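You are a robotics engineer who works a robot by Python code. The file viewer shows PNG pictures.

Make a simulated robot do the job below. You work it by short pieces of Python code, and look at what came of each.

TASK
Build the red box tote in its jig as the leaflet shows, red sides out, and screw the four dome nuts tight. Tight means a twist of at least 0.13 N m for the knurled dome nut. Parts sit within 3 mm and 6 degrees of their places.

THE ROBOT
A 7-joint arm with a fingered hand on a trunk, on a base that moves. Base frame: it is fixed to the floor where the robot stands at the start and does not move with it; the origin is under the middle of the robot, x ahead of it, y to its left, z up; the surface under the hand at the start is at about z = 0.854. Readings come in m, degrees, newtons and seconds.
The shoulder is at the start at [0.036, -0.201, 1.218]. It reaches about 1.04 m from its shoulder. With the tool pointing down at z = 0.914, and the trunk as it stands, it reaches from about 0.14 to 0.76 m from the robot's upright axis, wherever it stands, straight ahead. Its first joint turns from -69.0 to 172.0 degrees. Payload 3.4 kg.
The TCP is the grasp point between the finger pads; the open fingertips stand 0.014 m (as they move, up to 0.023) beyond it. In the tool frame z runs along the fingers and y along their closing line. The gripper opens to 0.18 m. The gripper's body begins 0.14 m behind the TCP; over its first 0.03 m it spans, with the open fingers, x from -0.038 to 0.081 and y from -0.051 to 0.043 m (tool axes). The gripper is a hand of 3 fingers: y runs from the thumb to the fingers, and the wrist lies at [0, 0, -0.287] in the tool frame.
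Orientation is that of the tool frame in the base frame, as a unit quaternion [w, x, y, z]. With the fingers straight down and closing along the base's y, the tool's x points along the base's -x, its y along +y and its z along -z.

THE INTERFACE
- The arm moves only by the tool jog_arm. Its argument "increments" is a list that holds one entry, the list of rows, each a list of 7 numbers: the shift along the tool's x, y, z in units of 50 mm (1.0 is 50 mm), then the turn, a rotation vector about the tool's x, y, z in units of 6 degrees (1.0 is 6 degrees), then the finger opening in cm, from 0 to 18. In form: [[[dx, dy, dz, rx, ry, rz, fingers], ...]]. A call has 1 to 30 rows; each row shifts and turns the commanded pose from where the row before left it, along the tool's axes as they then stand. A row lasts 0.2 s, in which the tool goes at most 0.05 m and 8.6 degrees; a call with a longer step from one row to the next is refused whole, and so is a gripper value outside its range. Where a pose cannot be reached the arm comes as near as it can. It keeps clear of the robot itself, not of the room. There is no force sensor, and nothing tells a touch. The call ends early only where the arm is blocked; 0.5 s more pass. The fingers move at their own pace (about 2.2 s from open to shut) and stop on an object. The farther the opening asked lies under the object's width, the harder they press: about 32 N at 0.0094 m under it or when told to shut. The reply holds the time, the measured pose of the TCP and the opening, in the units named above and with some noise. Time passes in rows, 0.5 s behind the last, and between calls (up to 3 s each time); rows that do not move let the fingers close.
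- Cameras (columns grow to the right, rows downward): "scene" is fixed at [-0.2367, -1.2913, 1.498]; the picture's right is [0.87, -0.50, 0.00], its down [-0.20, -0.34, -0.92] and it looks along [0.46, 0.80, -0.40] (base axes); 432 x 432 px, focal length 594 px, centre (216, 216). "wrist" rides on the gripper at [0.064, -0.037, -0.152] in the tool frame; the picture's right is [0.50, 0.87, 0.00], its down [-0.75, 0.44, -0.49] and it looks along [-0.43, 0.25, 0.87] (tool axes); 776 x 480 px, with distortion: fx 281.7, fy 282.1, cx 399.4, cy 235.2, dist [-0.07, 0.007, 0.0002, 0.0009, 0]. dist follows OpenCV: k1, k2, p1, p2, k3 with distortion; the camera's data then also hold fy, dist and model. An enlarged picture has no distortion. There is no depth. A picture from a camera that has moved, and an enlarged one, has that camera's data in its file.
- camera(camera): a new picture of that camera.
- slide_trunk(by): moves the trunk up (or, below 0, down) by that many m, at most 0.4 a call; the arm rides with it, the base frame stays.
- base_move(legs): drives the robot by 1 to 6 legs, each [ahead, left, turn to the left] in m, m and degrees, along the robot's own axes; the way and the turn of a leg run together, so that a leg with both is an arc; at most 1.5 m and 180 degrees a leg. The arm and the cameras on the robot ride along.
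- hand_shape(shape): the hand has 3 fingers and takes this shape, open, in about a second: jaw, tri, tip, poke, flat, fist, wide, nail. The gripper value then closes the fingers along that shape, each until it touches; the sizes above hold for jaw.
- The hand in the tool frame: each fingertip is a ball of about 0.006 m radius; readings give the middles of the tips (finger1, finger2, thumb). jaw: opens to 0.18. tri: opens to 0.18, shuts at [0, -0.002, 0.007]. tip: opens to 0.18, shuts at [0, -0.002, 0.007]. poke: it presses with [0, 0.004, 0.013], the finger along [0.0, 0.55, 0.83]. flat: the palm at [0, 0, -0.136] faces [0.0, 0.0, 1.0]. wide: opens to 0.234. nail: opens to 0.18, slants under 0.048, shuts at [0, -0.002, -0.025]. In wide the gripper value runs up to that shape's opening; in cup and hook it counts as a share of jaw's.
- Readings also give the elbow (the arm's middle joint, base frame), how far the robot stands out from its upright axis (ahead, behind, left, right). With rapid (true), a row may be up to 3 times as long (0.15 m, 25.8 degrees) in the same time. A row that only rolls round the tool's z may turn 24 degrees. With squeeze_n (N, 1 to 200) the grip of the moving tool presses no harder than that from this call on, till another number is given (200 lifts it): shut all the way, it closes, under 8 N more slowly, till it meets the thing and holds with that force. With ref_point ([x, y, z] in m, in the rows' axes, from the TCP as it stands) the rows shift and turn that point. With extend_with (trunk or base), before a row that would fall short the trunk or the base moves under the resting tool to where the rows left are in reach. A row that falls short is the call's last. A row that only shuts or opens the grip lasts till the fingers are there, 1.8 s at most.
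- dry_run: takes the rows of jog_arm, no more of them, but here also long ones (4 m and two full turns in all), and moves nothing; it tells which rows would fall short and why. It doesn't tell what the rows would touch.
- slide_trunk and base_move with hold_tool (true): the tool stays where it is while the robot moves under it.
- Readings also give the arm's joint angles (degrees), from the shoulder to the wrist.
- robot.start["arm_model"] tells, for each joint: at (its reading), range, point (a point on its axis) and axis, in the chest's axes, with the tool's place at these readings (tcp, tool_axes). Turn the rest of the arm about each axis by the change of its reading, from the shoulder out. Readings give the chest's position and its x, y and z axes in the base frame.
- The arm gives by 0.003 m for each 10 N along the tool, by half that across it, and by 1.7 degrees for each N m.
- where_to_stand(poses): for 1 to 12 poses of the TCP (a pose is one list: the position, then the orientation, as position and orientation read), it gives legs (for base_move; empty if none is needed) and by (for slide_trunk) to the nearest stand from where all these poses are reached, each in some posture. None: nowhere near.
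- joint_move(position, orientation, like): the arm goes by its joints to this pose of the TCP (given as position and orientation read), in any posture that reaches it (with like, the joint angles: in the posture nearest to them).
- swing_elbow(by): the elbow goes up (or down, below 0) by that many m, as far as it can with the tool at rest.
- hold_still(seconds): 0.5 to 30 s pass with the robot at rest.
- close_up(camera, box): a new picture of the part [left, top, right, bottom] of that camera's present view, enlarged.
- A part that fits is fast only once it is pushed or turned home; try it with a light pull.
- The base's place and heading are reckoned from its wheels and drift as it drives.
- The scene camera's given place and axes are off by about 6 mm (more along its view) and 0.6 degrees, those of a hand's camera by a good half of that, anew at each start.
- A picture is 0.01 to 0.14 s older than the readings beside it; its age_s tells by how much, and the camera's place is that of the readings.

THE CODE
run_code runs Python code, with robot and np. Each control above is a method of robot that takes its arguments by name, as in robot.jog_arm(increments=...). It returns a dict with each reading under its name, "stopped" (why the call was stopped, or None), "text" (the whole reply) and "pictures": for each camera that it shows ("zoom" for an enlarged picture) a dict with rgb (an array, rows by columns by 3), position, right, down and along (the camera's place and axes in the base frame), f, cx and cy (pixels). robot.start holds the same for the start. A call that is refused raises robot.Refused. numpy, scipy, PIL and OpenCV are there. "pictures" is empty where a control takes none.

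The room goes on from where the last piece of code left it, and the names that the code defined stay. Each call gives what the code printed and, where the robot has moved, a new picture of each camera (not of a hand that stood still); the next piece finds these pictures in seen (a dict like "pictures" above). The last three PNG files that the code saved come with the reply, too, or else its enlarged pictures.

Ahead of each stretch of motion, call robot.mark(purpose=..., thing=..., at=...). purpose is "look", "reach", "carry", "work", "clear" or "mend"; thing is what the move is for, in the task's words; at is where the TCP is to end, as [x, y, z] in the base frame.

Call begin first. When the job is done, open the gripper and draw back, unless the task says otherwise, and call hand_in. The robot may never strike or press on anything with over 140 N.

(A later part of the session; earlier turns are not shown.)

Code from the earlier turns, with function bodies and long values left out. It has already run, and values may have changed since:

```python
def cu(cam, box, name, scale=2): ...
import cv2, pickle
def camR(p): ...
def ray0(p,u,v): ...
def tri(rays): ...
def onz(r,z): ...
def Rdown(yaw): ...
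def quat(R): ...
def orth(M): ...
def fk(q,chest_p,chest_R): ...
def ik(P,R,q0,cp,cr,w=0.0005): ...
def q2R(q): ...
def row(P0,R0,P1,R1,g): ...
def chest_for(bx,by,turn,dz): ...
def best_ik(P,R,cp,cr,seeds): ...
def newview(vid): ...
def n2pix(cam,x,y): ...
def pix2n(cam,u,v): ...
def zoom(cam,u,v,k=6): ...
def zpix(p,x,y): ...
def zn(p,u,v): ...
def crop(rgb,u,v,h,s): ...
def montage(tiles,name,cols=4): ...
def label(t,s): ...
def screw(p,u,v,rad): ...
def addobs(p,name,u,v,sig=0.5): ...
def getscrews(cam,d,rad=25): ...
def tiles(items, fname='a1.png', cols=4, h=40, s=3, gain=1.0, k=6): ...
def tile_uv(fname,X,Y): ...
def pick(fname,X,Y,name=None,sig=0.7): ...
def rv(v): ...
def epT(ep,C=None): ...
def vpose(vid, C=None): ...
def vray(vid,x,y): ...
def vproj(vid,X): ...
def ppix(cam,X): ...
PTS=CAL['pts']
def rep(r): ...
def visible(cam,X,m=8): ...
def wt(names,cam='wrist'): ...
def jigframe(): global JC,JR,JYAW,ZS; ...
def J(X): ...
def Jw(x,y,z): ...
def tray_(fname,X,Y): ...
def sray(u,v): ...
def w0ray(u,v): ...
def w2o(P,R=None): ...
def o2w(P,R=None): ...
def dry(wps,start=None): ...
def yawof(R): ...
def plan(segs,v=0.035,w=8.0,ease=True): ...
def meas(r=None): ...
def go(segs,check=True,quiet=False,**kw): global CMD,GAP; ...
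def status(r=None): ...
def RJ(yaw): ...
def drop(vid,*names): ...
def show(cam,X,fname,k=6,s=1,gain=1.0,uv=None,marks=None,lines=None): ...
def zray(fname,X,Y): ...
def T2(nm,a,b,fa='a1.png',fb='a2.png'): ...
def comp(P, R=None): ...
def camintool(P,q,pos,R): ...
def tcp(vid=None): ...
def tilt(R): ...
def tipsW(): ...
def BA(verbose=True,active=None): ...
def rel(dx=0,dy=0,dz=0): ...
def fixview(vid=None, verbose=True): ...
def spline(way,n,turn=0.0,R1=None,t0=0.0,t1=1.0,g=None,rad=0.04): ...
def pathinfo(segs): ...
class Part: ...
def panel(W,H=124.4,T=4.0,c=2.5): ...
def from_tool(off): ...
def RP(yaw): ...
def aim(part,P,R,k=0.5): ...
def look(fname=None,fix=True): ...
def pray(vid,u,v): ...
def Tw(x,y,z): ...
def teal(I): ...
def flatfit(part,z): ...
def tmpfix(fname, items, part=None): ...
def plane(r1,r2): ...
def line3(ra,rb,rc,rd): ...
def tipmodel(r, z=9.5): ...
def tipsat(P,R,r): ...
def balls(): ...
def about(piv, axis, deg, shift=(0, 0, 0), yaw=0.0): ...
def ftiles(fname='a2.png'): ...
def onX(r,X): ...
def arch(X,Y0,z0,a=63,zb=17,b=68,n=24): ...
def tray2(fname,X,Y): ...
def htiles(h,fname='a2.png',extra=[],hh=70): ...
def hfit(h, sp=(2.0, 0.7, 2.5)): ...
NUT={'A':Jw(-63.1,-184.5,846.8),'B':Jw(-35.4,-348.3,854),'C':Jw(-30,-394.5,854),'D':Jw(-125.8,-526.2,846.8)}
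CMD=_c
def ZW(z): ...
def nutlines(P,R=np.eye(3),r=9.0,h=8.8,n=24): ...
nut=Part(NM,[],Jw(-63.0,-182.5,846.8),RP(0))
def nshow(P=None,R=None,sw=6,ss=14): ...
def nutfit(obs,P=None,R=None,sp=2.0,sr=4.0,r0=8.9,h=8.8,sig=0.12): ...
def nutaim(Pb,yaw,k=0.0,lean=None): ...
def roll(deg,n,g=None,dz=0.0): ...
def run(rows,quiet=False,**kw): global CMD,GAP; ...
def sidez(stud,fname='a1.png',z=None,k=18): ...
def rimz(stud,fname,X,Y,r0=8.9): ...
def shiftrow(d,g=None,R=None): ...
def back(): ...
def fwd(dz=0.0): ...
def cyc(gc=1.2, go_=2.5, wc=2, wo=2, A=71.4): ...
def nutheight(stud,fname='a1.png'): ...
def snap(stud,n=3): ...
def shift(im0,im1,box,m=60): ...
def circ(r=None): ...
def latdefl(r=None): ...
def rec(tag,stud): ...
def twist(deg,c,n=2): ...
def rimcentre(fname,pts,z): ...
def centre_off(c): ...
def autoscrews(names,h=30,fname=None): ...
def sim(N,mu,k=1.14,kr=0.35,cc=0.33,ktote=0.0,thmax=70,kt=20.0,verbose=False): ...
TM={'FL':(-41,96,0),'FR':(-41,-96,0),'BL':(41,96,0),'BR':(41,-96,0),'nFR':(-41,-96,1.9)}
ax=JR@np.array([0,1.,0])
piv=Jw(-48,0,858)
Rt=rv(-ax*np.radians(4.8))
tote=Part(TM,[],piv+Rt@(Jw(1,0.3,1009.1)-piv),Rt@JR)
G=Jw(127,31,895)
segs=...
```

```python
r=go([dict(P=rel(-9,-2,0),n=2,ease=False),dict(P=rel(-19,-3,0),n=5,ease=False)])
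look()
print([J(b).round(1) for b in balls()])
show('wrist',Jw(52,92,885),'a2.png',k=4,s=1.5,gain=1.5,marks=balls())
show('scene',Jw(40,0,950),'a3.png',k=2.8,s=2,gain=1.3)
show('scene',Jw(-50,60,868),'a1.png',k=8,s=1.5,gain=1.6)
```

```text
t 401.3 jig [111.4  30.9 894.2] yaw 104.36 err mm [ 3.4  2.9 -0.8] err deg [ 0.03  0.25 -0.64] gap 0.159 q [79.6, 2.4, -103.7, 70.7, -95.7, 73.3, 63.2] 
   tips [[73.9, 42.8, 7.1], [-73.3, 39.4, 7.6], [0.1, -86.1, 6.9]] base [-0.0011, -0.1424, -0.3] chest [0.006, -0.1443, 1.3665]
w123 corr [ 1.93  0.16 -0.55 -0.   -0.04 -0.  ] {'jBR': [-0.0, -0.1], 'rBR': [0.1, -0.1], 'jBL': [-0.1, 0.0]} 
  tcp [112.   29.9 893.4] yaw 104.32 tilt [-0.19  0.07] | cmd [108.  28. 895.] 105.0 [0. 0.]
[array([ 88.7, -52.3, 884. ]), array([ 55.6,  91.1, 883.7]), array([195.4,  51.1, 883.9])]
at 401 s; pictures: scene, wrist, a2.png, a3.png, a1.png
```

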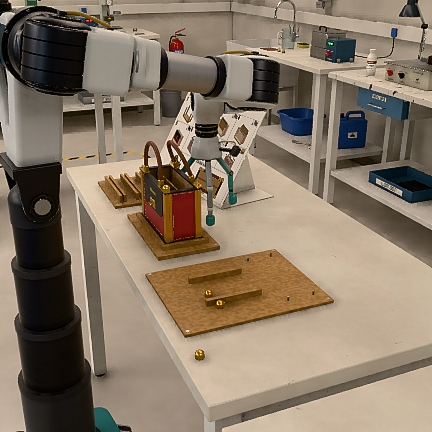

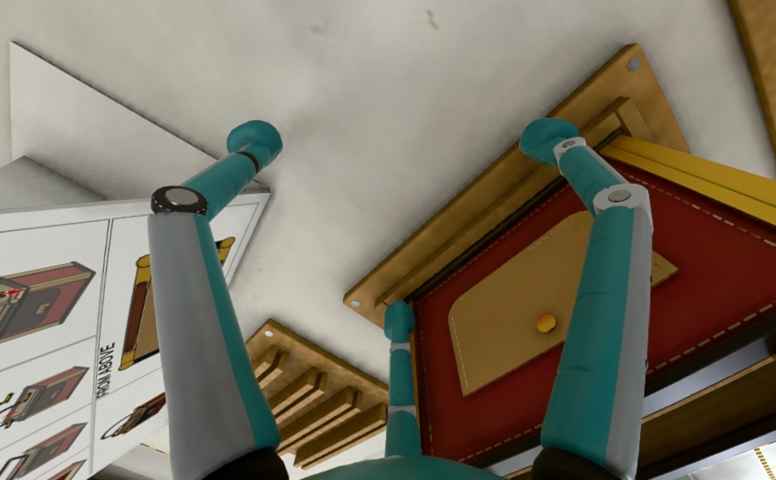

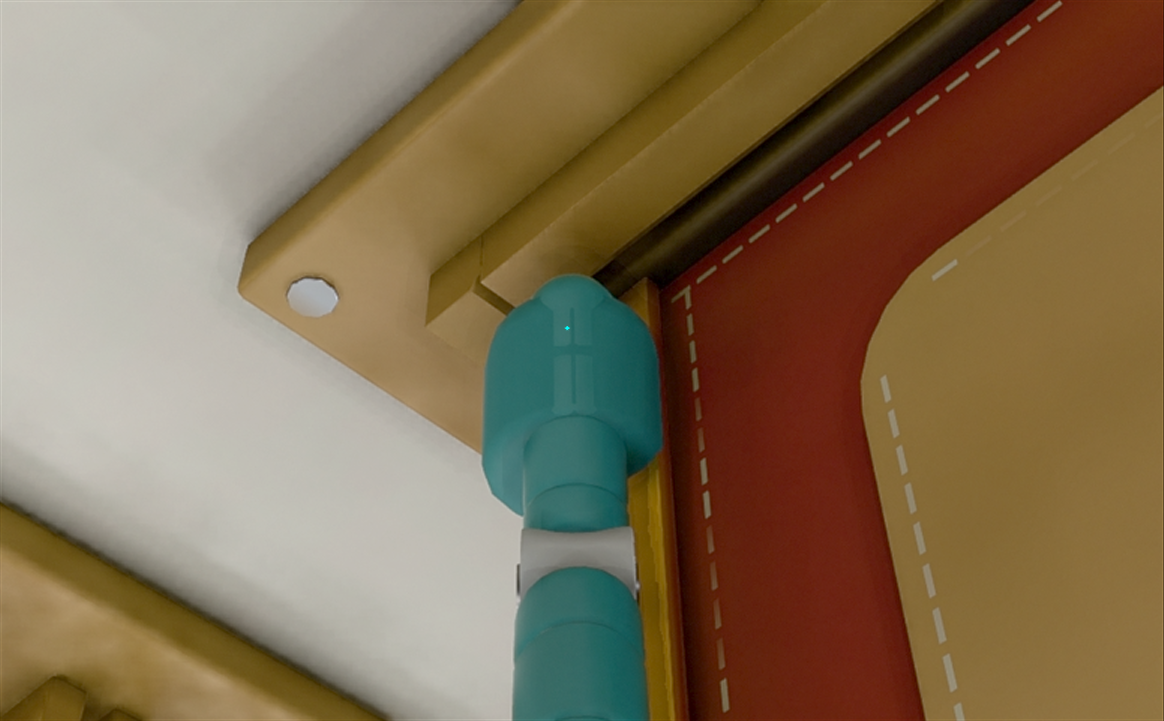

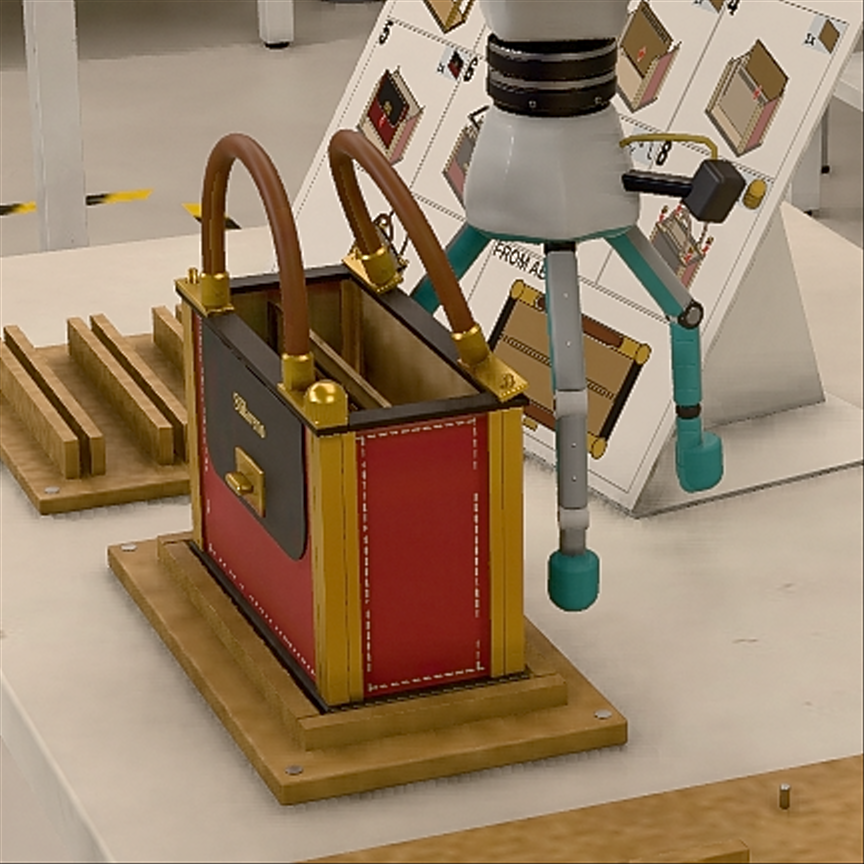

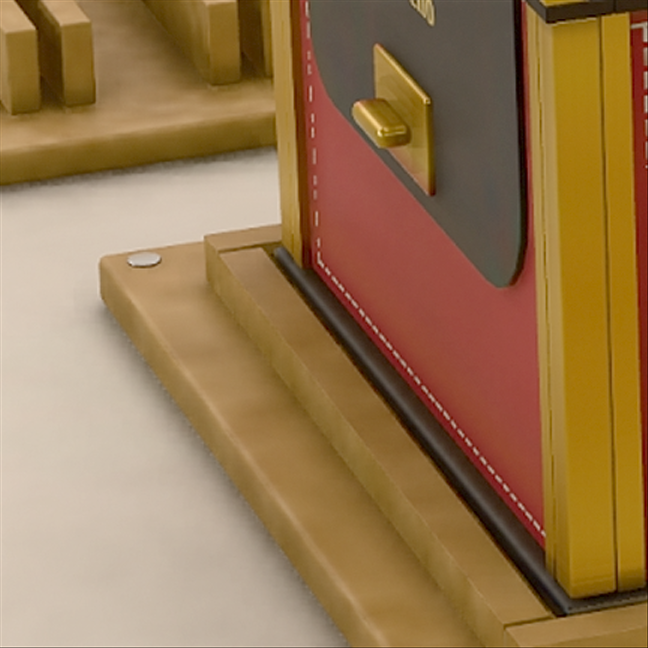

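```python
def archpts(X0,lean,Y0=0.3,n=30):
    out=[];a=np.radians(lean);px=X0-6.7 if lean>0 else X0
    loc=[(60,h) for h in (3,17,34)]+[(60*np.cos(t),34+60*np.sin(t)) for t in np.linspace(0,np.pi,n)[1:-1]]+[(-60,h) for h in (34,17,3)]
    for y,h in loc: out.append(Jw(px+(X0-px)*np.cos(a)-h*np.sin(a),Y0+y,999+(X0-px)*np.sin(a)+h*np.cos(a)))
    return out
L=[]
for X0,le in ((-41.5,0),(40.5,26)):
    P=archpts(X0,le);L+=list(zip(P[:-1],P[1:]));print(J(P[len(P)//2]).round(1))
show('scene',Jw(0,0,1040),'a3.png',k=5.5,s=2,gain=1.3,lines=L)
```

```text
[ -41.5   -2.9 1092.9]
[  -1.3   -2.9 1086.3]
at 401 s; pictures: a3.png
```

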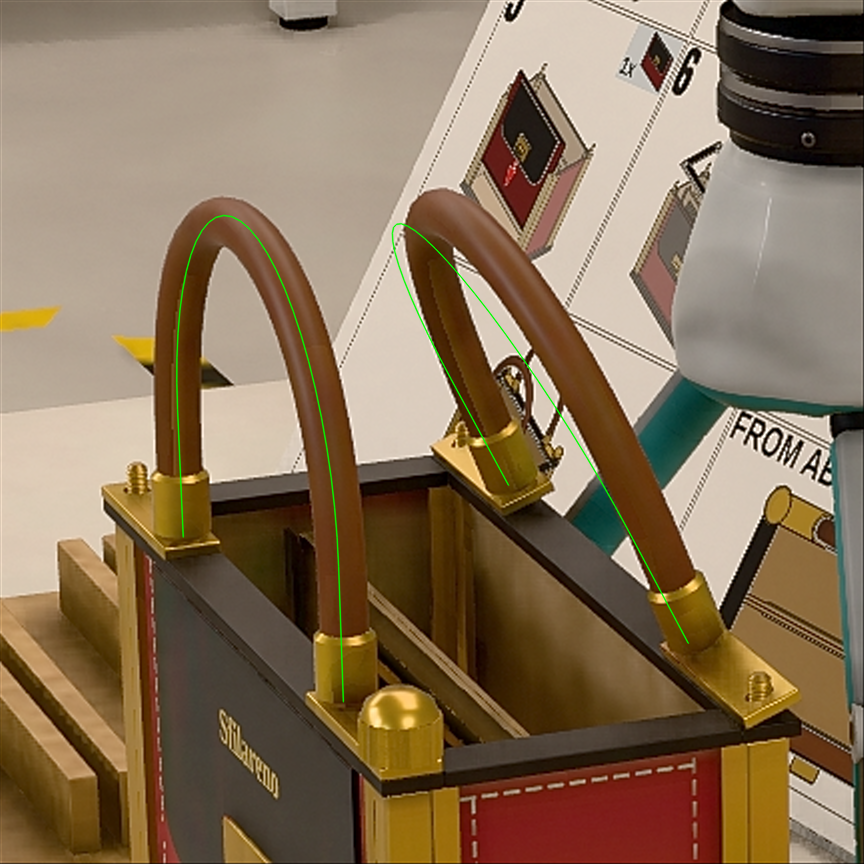

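```python
robot.mark(purpose='mend',thing='handle',at=w2o(Jw(82,-62,1094)).tolist())
segs=spline([Jw(140,24,905),Jw(140,0,1135),Jw(42,-62.5,1135),Jw(42,-62.5,1092)],21,g=16.0,rad=0.045)
for s in segs: print(J(s['P']).round(0),end=' ')
r=go(segs)
look();print([J(b).round(1) for b in balls()])
show('scene',Jw(0,0,1060),'a3.png',k=5.5,s=2,gain=1.3,marks=balls())
```

```text
[112.  27. 896.] [122.  26. 900.] [133.  24. 912.] [139.  21. 933.] [140.  19. 954.] [140.  17. 975.] [140.  14. 997.] [ 140.   12. 1018.] [ 140.   10. 1039.] [ 140.    8. 1061.] [ 140.    6. 1082.] [ 139.    3. 1103.] [ 132.   -4. 1122.] [ 117.  -15. 1133.] [  99.  -26. 1135.] [  81.  -38. 1135.] [  63.  -49. 1133.] [  48.  -59. 1122.] [  42.  -62. 1107.] [  42.  -62. 1096.] [  42.  -62. 1092.] t 406.2 jig [  42.6  -61.6 1091. ] yaw 104.93 err mm [ 0.6  0.9 -1. ] err deg [ 0.06  0.1  -0.07] gap 0.1598 q [95.7, 18.1, -94.6, 102.0, -85.5, 86.1, 75.7] 
   tips [[73.9, 42.8, 7.1], [-74.8, 42.7, 7.0], [0.1, -86.1, 6.9]] base [-0.0012, -0.1424, -0.3] chest [0.0055, -0.1456, 1.3686]
jFR area ratio 0.81 dropped; rFL area ratio 0.55 dropped; w124 corr [ 0.88  0.76 -0.75  0.01 -0.04  0.  ] {'tFR': [-0.1, -0.3], 'jBR': [0.0, 0.5], 'rBR': [-0.1, -0.2], 'jBL': [-0.1, -0.2]} 
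  tcp [  43.6  -60.1 1091. ] yaw 105.0 tilt [-0.02  0.  ] | cmd [  42.   -62.5 1092. ] 105.0 [0. 0.]
[array([  21.4, -142.5, 1081.6]), array([ -17. ,    1.1, 1081.7]), array([ 126.8,  -37.9, 1081.7])]
at 406 s; pictures: scene, wrist, a3.png
```

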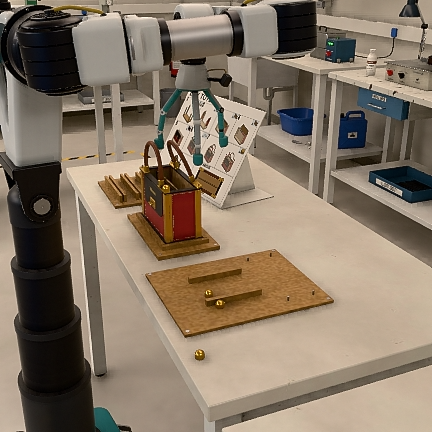

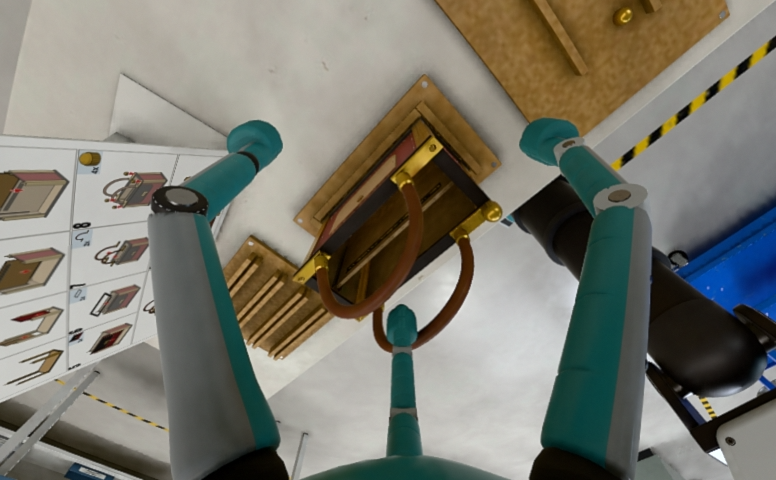

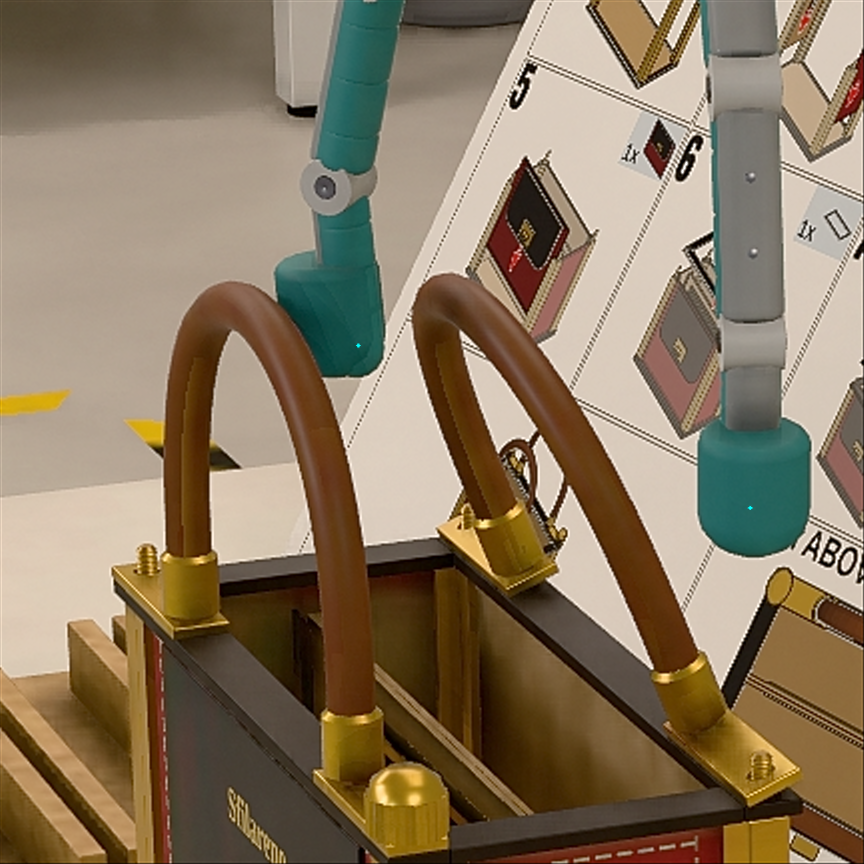

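```python
r=go([dict(P=rel(12,0,1),n=2,ease=False),dict(P=rel(38,0,4),n=8,ease=False),dict(n=2)])
look();print([J(b).round(1) for b in balls()])
show('scene',Jw(0,0,1050),'a3.png',k=5.5,s=2,gain=1.3,marks=balls())
```

```text
t 408.6 jig [  78.   -61.1 1097. ] yaw 104.93 err mm [-2.   1.4  1. ] err deg [ 0.06  0.1  -0.07] gap 0.1598 q [96.8, 18.5, -95.2, 96.4, -84.2, 86.3, 69.5] 
   tips [[73.9, 42.8, 7.1], [-74.8, 42.7, 7.0], [0.1, -86.1, 6.9]] base [-0.0011, -0.1424, -0.3] chest [0.0046, -0.1452, 1.3642]
jFR area ratio 0.8 dropped; jBR area ratio 0.81 dropped; rFL area ratio 0.26 dropped; w125 corr [ 0.76  0.56 -0.04 -0.   -0.02  0.07] {'tFR': [-0.0, -0.2], 'rBR': [0.8, -0.5], 'jBL': [-0.9, 0.7]} 
  tcp [  80.6  -61.1 1095.8] yaw 105.02 tilt [-0.1   0.04] | cmd [  80.   -62.5 1096. ] 105.0 [0. 0.]
[array([  58.4, -143.5, 1086.4]), array([  20. ,    0.1, 1086.7]), array([ 163.8,  -38.9, 1086.5])]
at 409 s; pictures: scene, wrist, a3.png
```

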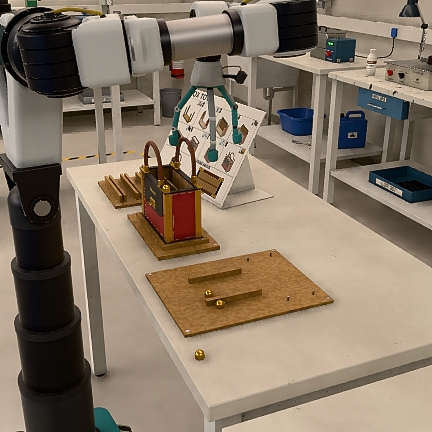

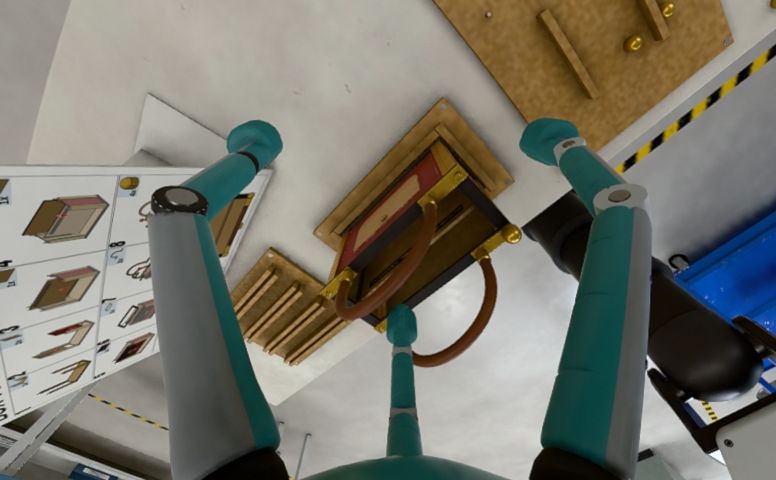

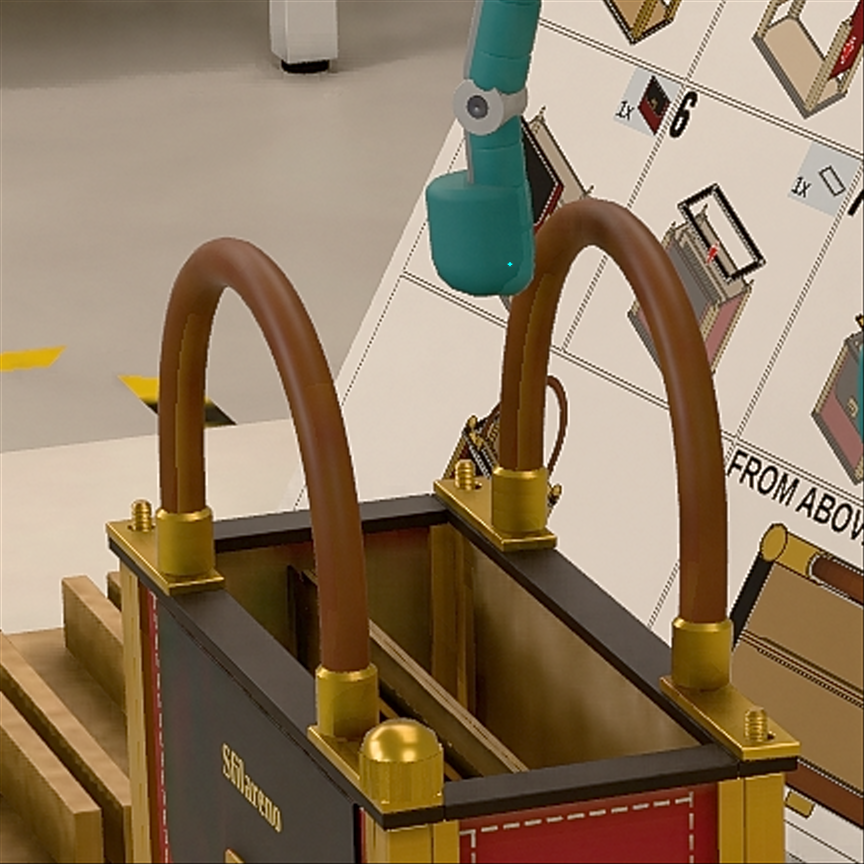

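```python
show('scene',Jw(-30,-372,862),'a1.png',k=9,s=2,gain=1.3)
show('wrist',None,'a2.png',k=6,s=1.5,gain=1.3,uv=(645,40))
```

```text
at 409 s; pictures: a1.png, a2.png
```

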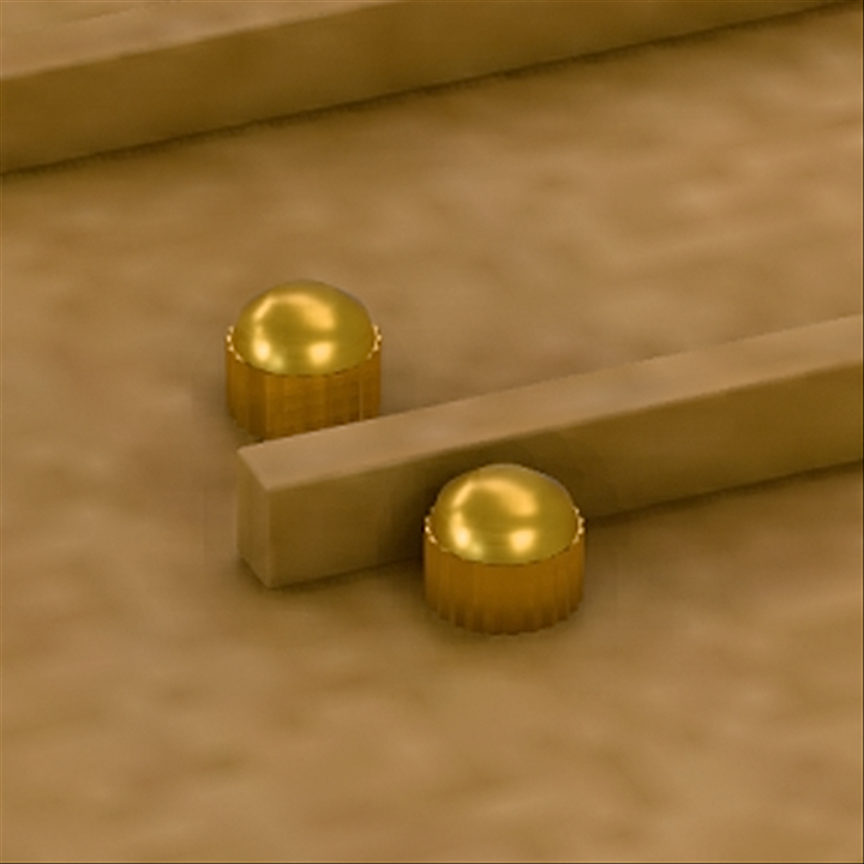

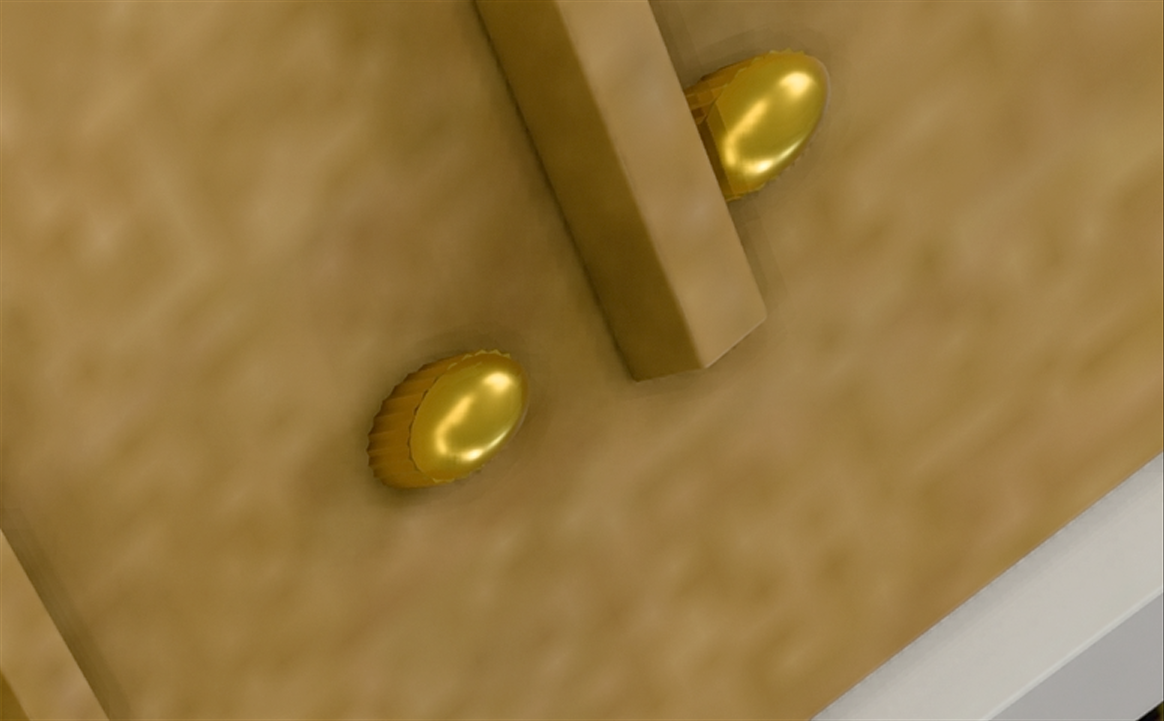

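```python
for nm,a,b in [('rail top +Y',(238,449),(705,368)),('rail top -Y',(268,489),(767,318))]:
    X,e=tri([zray('a1.png',*a),zray('a2.png',*b)]);print(nm,J(X).round(1),np.round(np.array(e)*1000,1))
print('rail foot -Y',J(onz(zray('a1.png',270,588),ZW(854))).round(1),'foot +Y',J(onz(zray('a2.png',636,381),ZW(854))).round(1))
for nm,a in [('B',(303.5,341)),('C',(505,526))]: print(nm,J(onz(zray('a1.png',*a),ZW(863))).round(1))
print('B wrist',J(onz(zray('a2.png',466,417),ZW(863))).round(1))
```

```text
rail top +Y [ -54.4 -375.4  867.5] [0.1 0.1]
rail top -Y [ -54.6 -384.7  867.5] [0.1 0.1]
rail foot -Y [ -54.  -383.9  854. ] foot +Y [ -54.8 -375.9  854. ]
B [ -35.6 -349.1  863. ]
C [ -30.1 -395.4  863. ]
B wrist [ -35.5 -348.4  863. ]
at 409 s; pictures: none, as the robot has not moved
```

```python
NUT['B']=Jw(-35.5,-348.5,854);NUT['C']=Jw(-30,-395,854)
def natural(yaw,P,h=16.3):
    # tool place that puts a nut whose bottom is at P in the middle of the three tips
    return P-RJ(yaw)@np.array([0.95,1.0,h])/1000
G=natural(170,NUT['B'])
robot.mark(purpose='reach',thing='dome nut',at=w2o(G).tolist())
g=J(G);H=Jw(g[0]-1.2,g[1]-1.2,892)
segs=[dict(P=rel(-2,0,10),n=1,ease=False),dict(P=rel(-3,-2,28),n=1,ease=False)]
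_c=[CMD[0].copy(),CMD[1].copy()];CMD=[w2o(rel(-3,-2,28)),CMD[1]]
segs+=spline([rel(-3,-25,20),Jw(10,-290,1110),Jw(g[0]-1.2,g[1]-1.2,980),H],19,R1=RJ(170),t0=0.15,t1=0.75,g=lambda i:16.0 if i<3 else 2.7,rad=0.07)
CMD=_c
for s in segs: print(J(s['P']).round(0),end=' ')
r=go(segs)
look()
show('wrist',NUT['B']+[0,0,0.008],'a2.png',k=7,s=1.5,gain=1.3)
show('scene',Jw(0,0,990),'a1.png',k=3.6,s=2,gain=1.3)
```

```text
[  78.  -63. 1106.] [  77.  -65. 1124.] [  76.  -69. 1128.] [  74.  -81. 1134.] [  69. -103. 1137.] [  61. -131. 1136.] [  52. -159. 1132.] [  43. -186. 1128.] [  34. -214. 1123.] [  25. -241. 1117.] [  16. -267. 1107.] [   6. -289. 1090.] [  -4. -306. 1069.] [ -14. -319. 1045.] [ -22. -330. 1019.] [ -29. -338.  992.] [ -34. -344.  964.] [ -37. -348.  935.] [ -37. -349.  912.] [ -37. -349.  898.] [ -37. -349.  892.] t 413.3 jig [ -36.5 -346.9  890.8] yaw 170.25 err mm [ 0.9  1.6 -1.2] err deg [ 0.11 -0.    0.25] gap 0.0267 q [76.0, 63.4, -107.7, 128.6, -115.2, 71.1, -2.6] 
   tips [[16.9, 9.6, 6.9], [-17.5, 9.9, 7.2], [-0.1, -21.1, 8.4]] base [-0.0012, -0.1424, -0.3] chest [0.0039, -0.1492, 1.3665]
w126 corr [ 1.46  0.48  0.35  0.02 -0.02  0.03] {'tFL': [-0.3, -0.2], 'tFR': [0.2, -0.1], 'jFR': [0.1, 0.2]} 
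  tcp [ -35.3 -346.9  889.6] yaw 170.24 tilt [0.13 0.1 ] | cmd [ -37.5 -348.6  892. ] 170.0 [0. 0.]
at 413 s; pictures: scene, wrist, a2.png, a1.png
```

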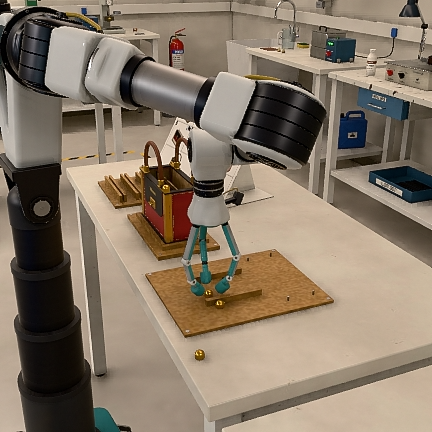

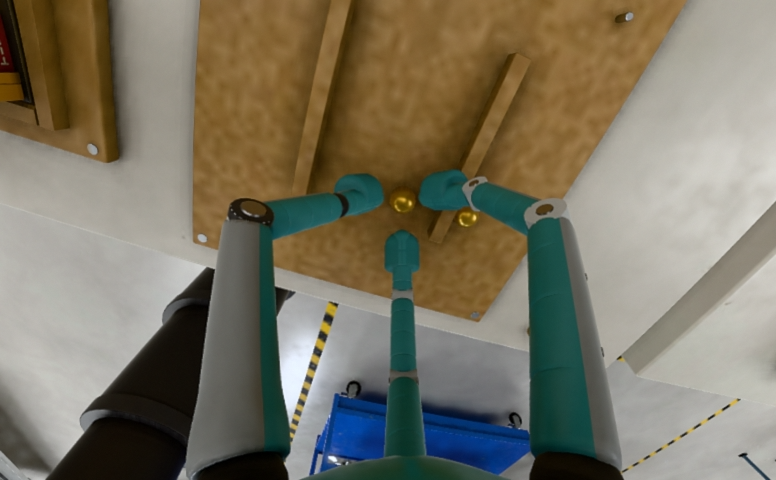

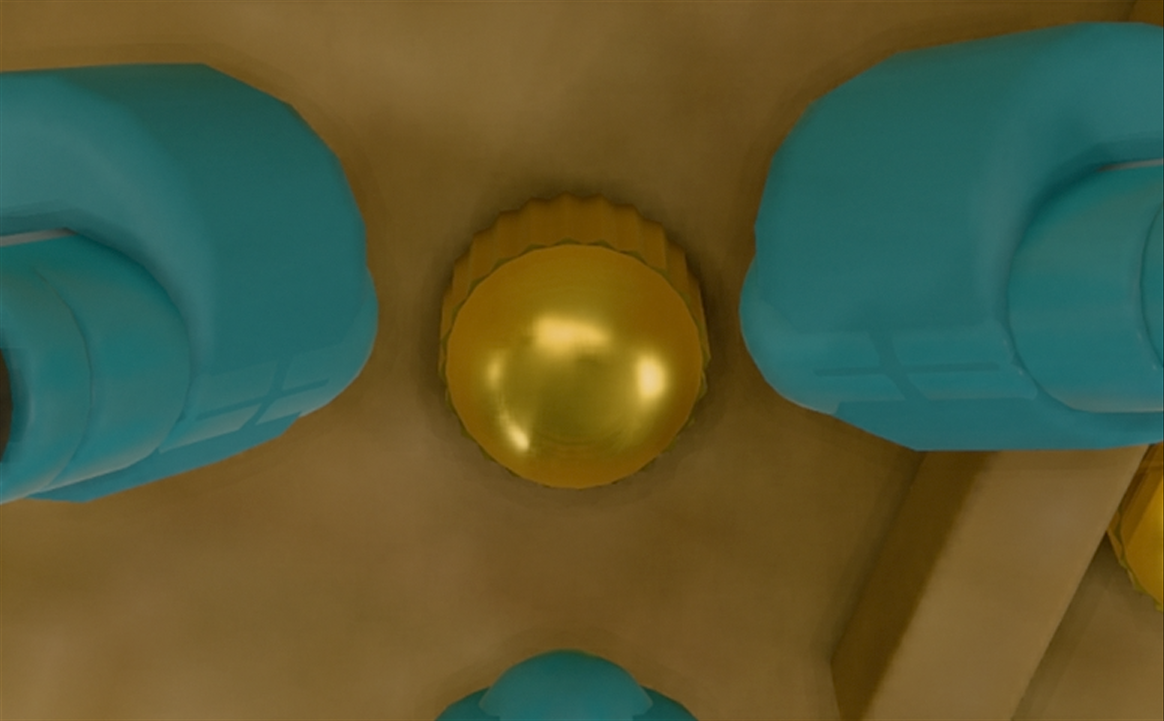

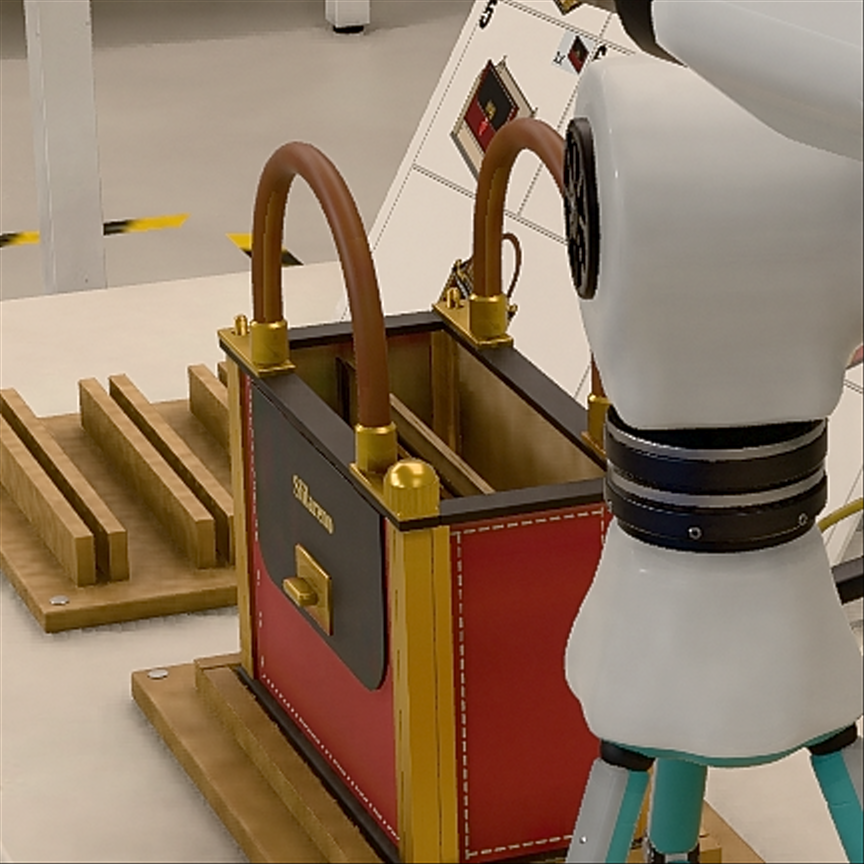

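```python
c,ph=rimcentre('a2.png',[(441,340),(440,371),(709,358),(705,390),(692,421),(567,240),(602,241),(533,244),(635,250),(466,431)],863.0)
off=centre_off(c);dz=870.3-J(tcp()[0])[2];print(off,dz)
r=go([dict(P=rel(off[0],off[1],dz*0.55),n=2,ease=False),dict(P=rel(off[0],off[1],dz*0.87),n=1,ease=False),dict(P=rel(off[0],off[1],dz),n=1,ease=False),dict(n=1)],quiet=True)
r=run(roll(0,4,1.2),quiet=True,squeeze_n=9)
PTS['tmpN']=NUT['B']+[0,0,0.007];TL=[];rec('grip','tmpN');del PTS['tmpN']
montage([cv2.resize(t,None,fx=1.4,fy=1.4,interpolation=cv2.INTER_CUBIC) for t in TL],'a3.png',2)
```

```text
centre [ -35.38 -348.24    8.82] rms 0.09 tooth phase 8.2 [8.5 7.6 8.  8.2 7.7 8.5 8.6 7.9 9.1 8.1]
[-0.8344 -0.1618] -19.345258755994678
grip t 415.4 tcp [ -35.7 -346.8  871. ] yaw err cam 0.22 read 0.25 yaw 170.2 gap 0.0161 r,lat,z [[13.8, -0.7, 6.8], [12.9, 0.3, 5.9], [11.3, -0.0, 6.1]] centre [0.5 1.4] 12.7
at 415 s; pictures: scene, wrist, a3.png
```

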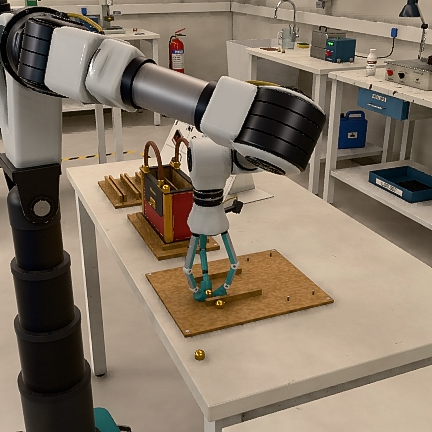

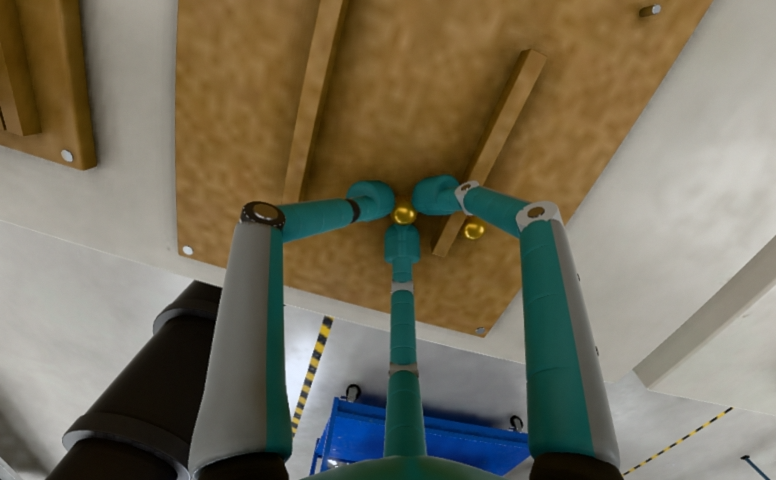

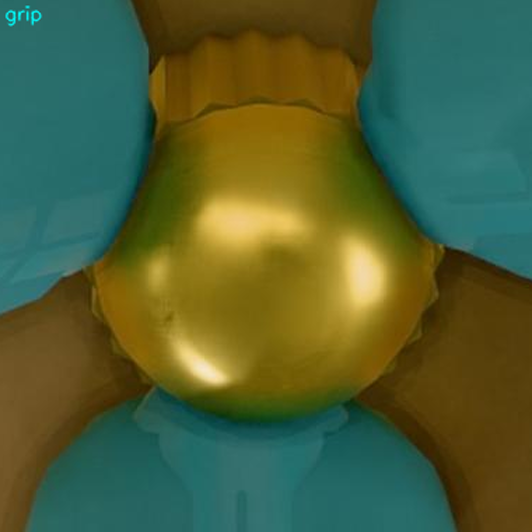

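```python
Pm,Rm=tcp();nut.P=Pm+Rm@np.array([1.0,1.9,17.0])/1000;nut.R=np.eye(3);nut.attach()
A=nutaim(Jw(40.3,-95.6,1015.5),153,k=0)
A['P']=A['P']+JR@np.array([-1.4,-1.3,1.5])/1000
robot.mark(purpose='carry',thing='dome nut',at=w2o(A['P']).tolist())
a=J(A['P']);print(a.round(1))
segs=[dict(P=rel(0,0,8),n=1,ease=False),dict(P=rel(0,0,20),n=1,ease=False)]
_c=[CMD[0].copy(),CMD[1].copy()];CMD=[w2o(rel(0,0,20)),CMD[1]]
segs+=spline([Jw(-10,-270,1045),Jw(a[0],a[1]-15,1052),A['P']],17,R1=A['R'],t0=0.0,t1=0.6,rad=0.07)
CMD=_c
r=go(segs)
look();nut.follow()
show('wrist',nut.P+[0,0,0.007],'a2.png',k=9,s=1.2,gain=1.3,lines=nutlines(nut.P,nut.R))
show('scene',PTS['sBR']+[0,0,0.004],'a1.png',k=18,s=2,gain=1.3,lines=[(PTS['sBR']-[0,0,0.01],PTS['sBR']+[0,0,0.025])])
tiles(wt(['sBL','sFL'])+[('sFR','wrist',ppix('wrist',PTS['sFR']))]+wt(['sBL','sFL'],'scene'),'a3.png',cols=3,h=60,s=3,gain=1.2)
```

```text
[  38.9  -94.8 1034. ]
t 419.8 jig [  39.5  -93.9 1034.1] yaw 152.84 err mm [0.6 0.9 0.1] err deg [ 0.28 -0.4  -0.16] gap 0.0165 q [88.3, 23.2, -94.6, 106.8, -93.7, 85.3, 28.1] 
   tips [[12.3, 6.3, 6.8], [-11.3, 6.2, 5.9], [0.0, -11.3, 6.1]] base [-0.0011, -0.1424, -0.3] chest [0.0053, -0.1449, 1.3667]
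jFR area ratio 0.81 dropped; rFL area ratio 0.13 dropped; w128 corr [ 0.78  1.14 -0.06  0.06  0.05 -0.03] {'tFL': [0.2, 0.1], 'tFR': [0.6, -0.2], 'tBR': [-0.2, 0.2], 'jBR': [-0.4, 0.3], 'rBR': [0.2, -0.2], 'jBL': [-0.4, -0.3]} 
  tcp [  40.   -93.6 1032.6] yaw 152.91 tilt [0.38 0.3 ] | cmd [  38.9  -94.8 1034. ] 153.0 [0. 0.]
at 420 s; pictures: scene, wrist, a2.png, a1.png, a3.png
```

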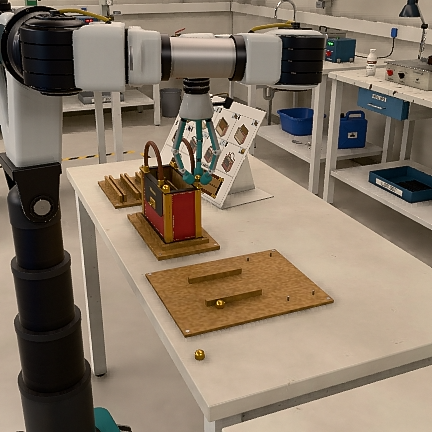

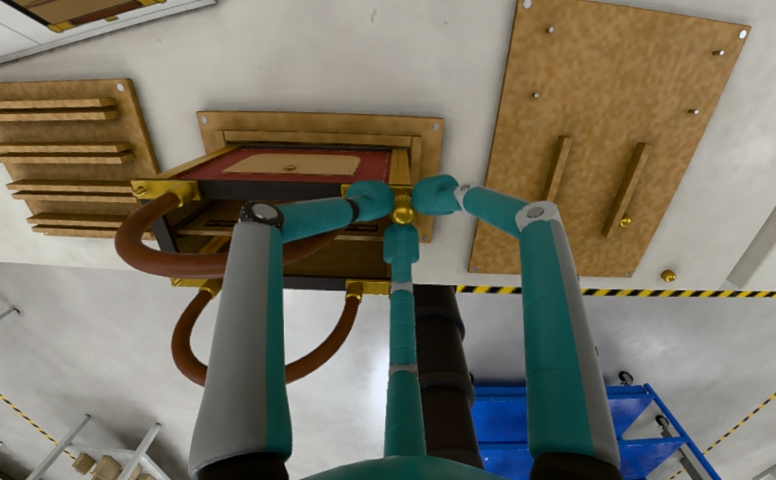

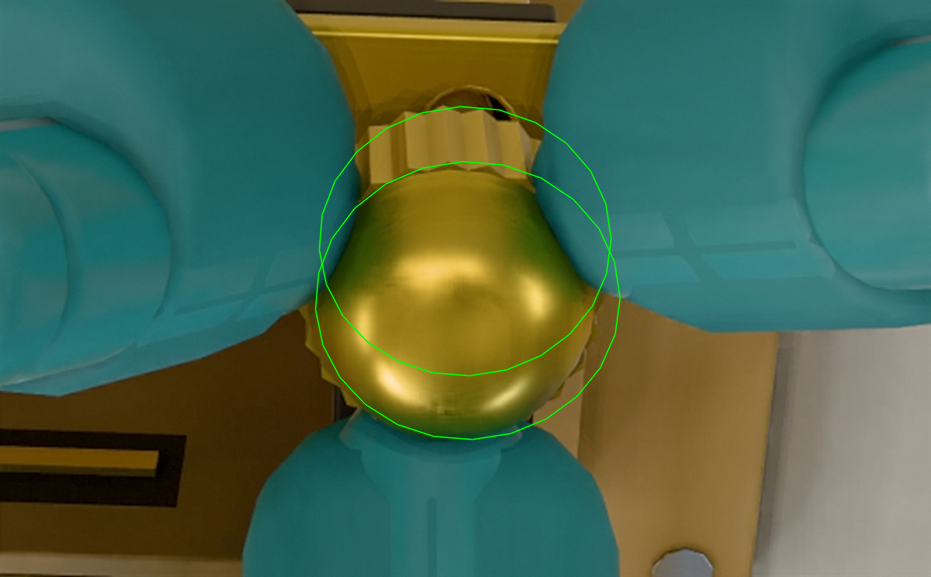

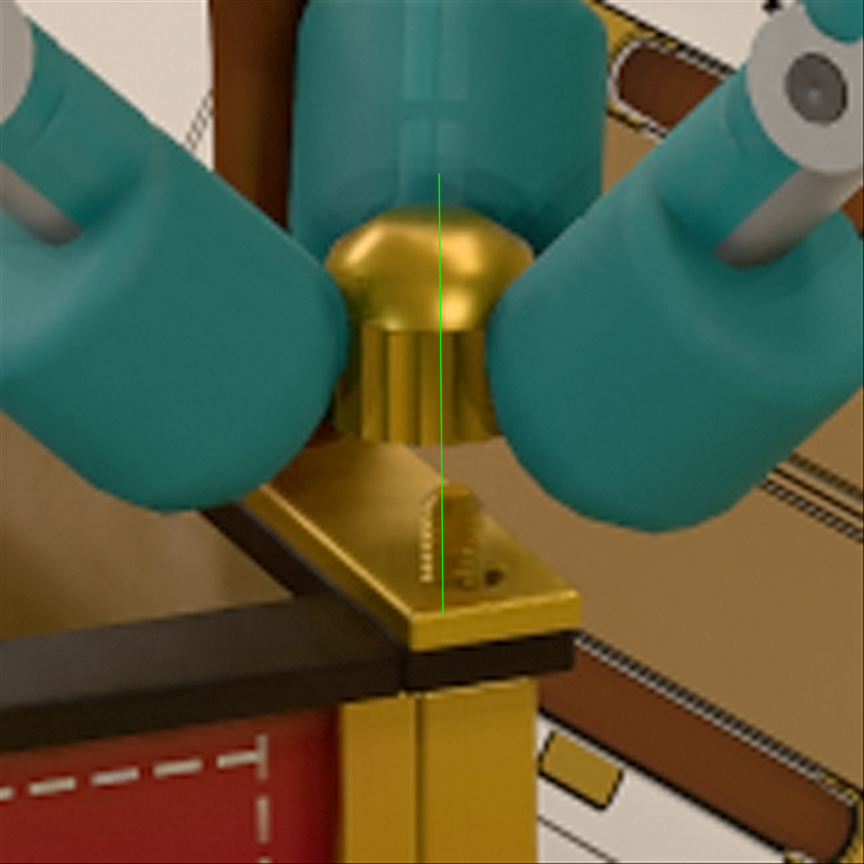

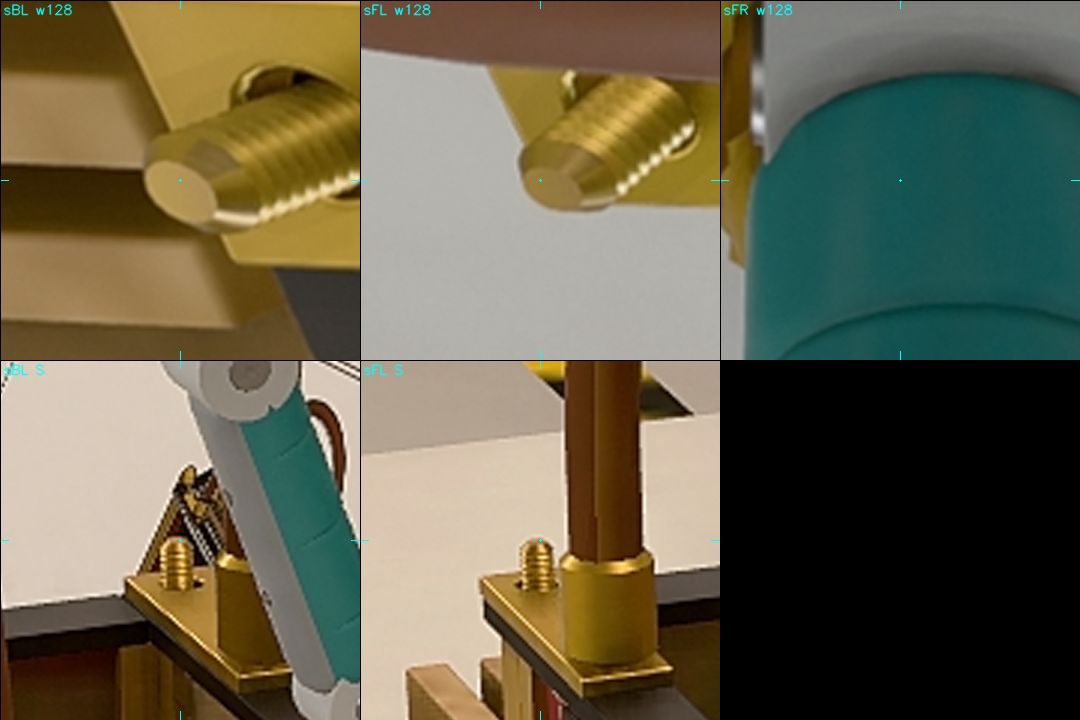

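```python
def setstuds():
    for k in ('FL','FR','BL','BR'): PTS['s'+k]=tote.w(k)
    print({k:J(PTS['s'+k]).round(2).tolist() for k in ('FL','FR','BL','BR')})
tote.P=Jw(0,0,1009.1);tote.R=JR.copy();tote.obs=[]
tote.pick('a3.png',180,193,'BL');tote.pick('a3.png',551,187,'FL');tote.pick('a3.png',177,541,'BL',1.5);tote.pick('a3.png',537,542,'FL',1.5);tote.pickz('a1.png',454,488,'BR',2.5)
flatfit(tote,ZW(1009.1));setstuds()
ob=[('a2.png',x,y,'t') for x,y in [(300,312),(305,344),(322,376),(347,403),(558,399),(581,371),(595,338),(598,305),(370,182),(408,170),(447,165),(485,168),(522,181)]]
ob+=[('a2.png',x,y,'b') for x,y in [(368,125),(404,112),(443,107),(482,110),(518,122)]]
ob+=[('a1.png',420,331,'t'),('a1.png',380,326,'t'),('a1.png',460,331,'t'),('a1.png',420,444,'b'),('a1.png',380,441,'b'),('a1.png',470,441,'b')]
nutfit(ob);nut.attach()
```

```text
res [-0.1 -0.9  0.2  1.1 -0.2 -0.2 -0.1 -0.2 -0.4 -0.1] moved [0.1491 0.4213 0.4318]
 part at [   0.1    0.4 1009.1] yaw 0.43 tiltY 0.00 tiltX -0.00 {}
{'FL': [-41.63, 96.12, 1009.1], 'FR': [-40.18, -95.87, 1009.1], 'BL': [40.37, 96.74, 1009.1], 'BR': [41.82, -95.25, 1009.1]}
res [-0.7  0.3  0.3  0.5  1.5  1.2  0.4 -1.   1.2 -0.2 -0.3 -0.  -0.1  1.6  0.4 -0.3 -0.   0.3 -0.1 -0.7  0.6  0.3  0.3  0.4] 
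 nut bottom [  40.38  -94.62 1015.93] axis lean deg [-1.3 -0.1] sd [0.08 0.05 0.17 1.13 0.53]
 in tool [ 0.71  0.86 16.7 ]
at 420 s; pictures: none, as the robot has not moved
```

```python
def seat_on(stud,pre=1.5):
    d=J(PTS[stud])-J(nut.P);dz=1005.6-pre-J(nut.P)[2]
    r=go([dict(P=rel(d[0],d[1],d[2]+2.5),n=2,ease=False),dict(P=rel(d[0],d[1],dz),n=3,ease=False)])
    look();nut.follow();print('nut if still in place',J(nut.P).round(2))
seat_on('sBR')
sidez('sBR','a1.png')
show('wrist',nut.P+[0,0,0.007],'a2.png',k=9,s=1.2,gain=1.3,lines=nutlines(nut.P,nut.R))
```

```text
t 421.1 jig [  41.   -94.8 1023.1] yaw 152.84 err mm [0.7 0.6 0.9] err deg [ 0.28 -0.4  -0.16] gap 0.0168 q [87.4, 23.2, -95.1, 106.5, -94.7, 84.6, 27.9] 
   tips [[12.6, 7.0, 5.6], [-10.0, 6.6, 6.7], [0.0, -11.3, 6.1]] base [-0.0011, -0.1424, -0.3] chest [0.0053, -0.1452, 1.3667]
jFR area ratio 0.81 dropped; rFL area ratio 0.11 dropped; w129 corr [ 1.34  1.33 -0.8  -0.06  0.04  0.  ] {'tFL': [0.1, 0.2], 'tFR': [0.4, -0.2], 'tBR': [-0.1, -0.2], 'jBR': [-0.6, 0.6], 'rBR': [0.5, -0.3], 'jBL': [-0.3, -0.5]} 
  tcp [  41.4  -94.1 1022. ] yaw 152.88 tilt [0.39 0.36] | cmd [  40.3  -95.4 1022.2] 153.0 [0. 0.]
nut if still in place [  41.76  -95.04 1005.28]
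at 421 s; pictures: scene, wrist, a1.png, a2.png
```

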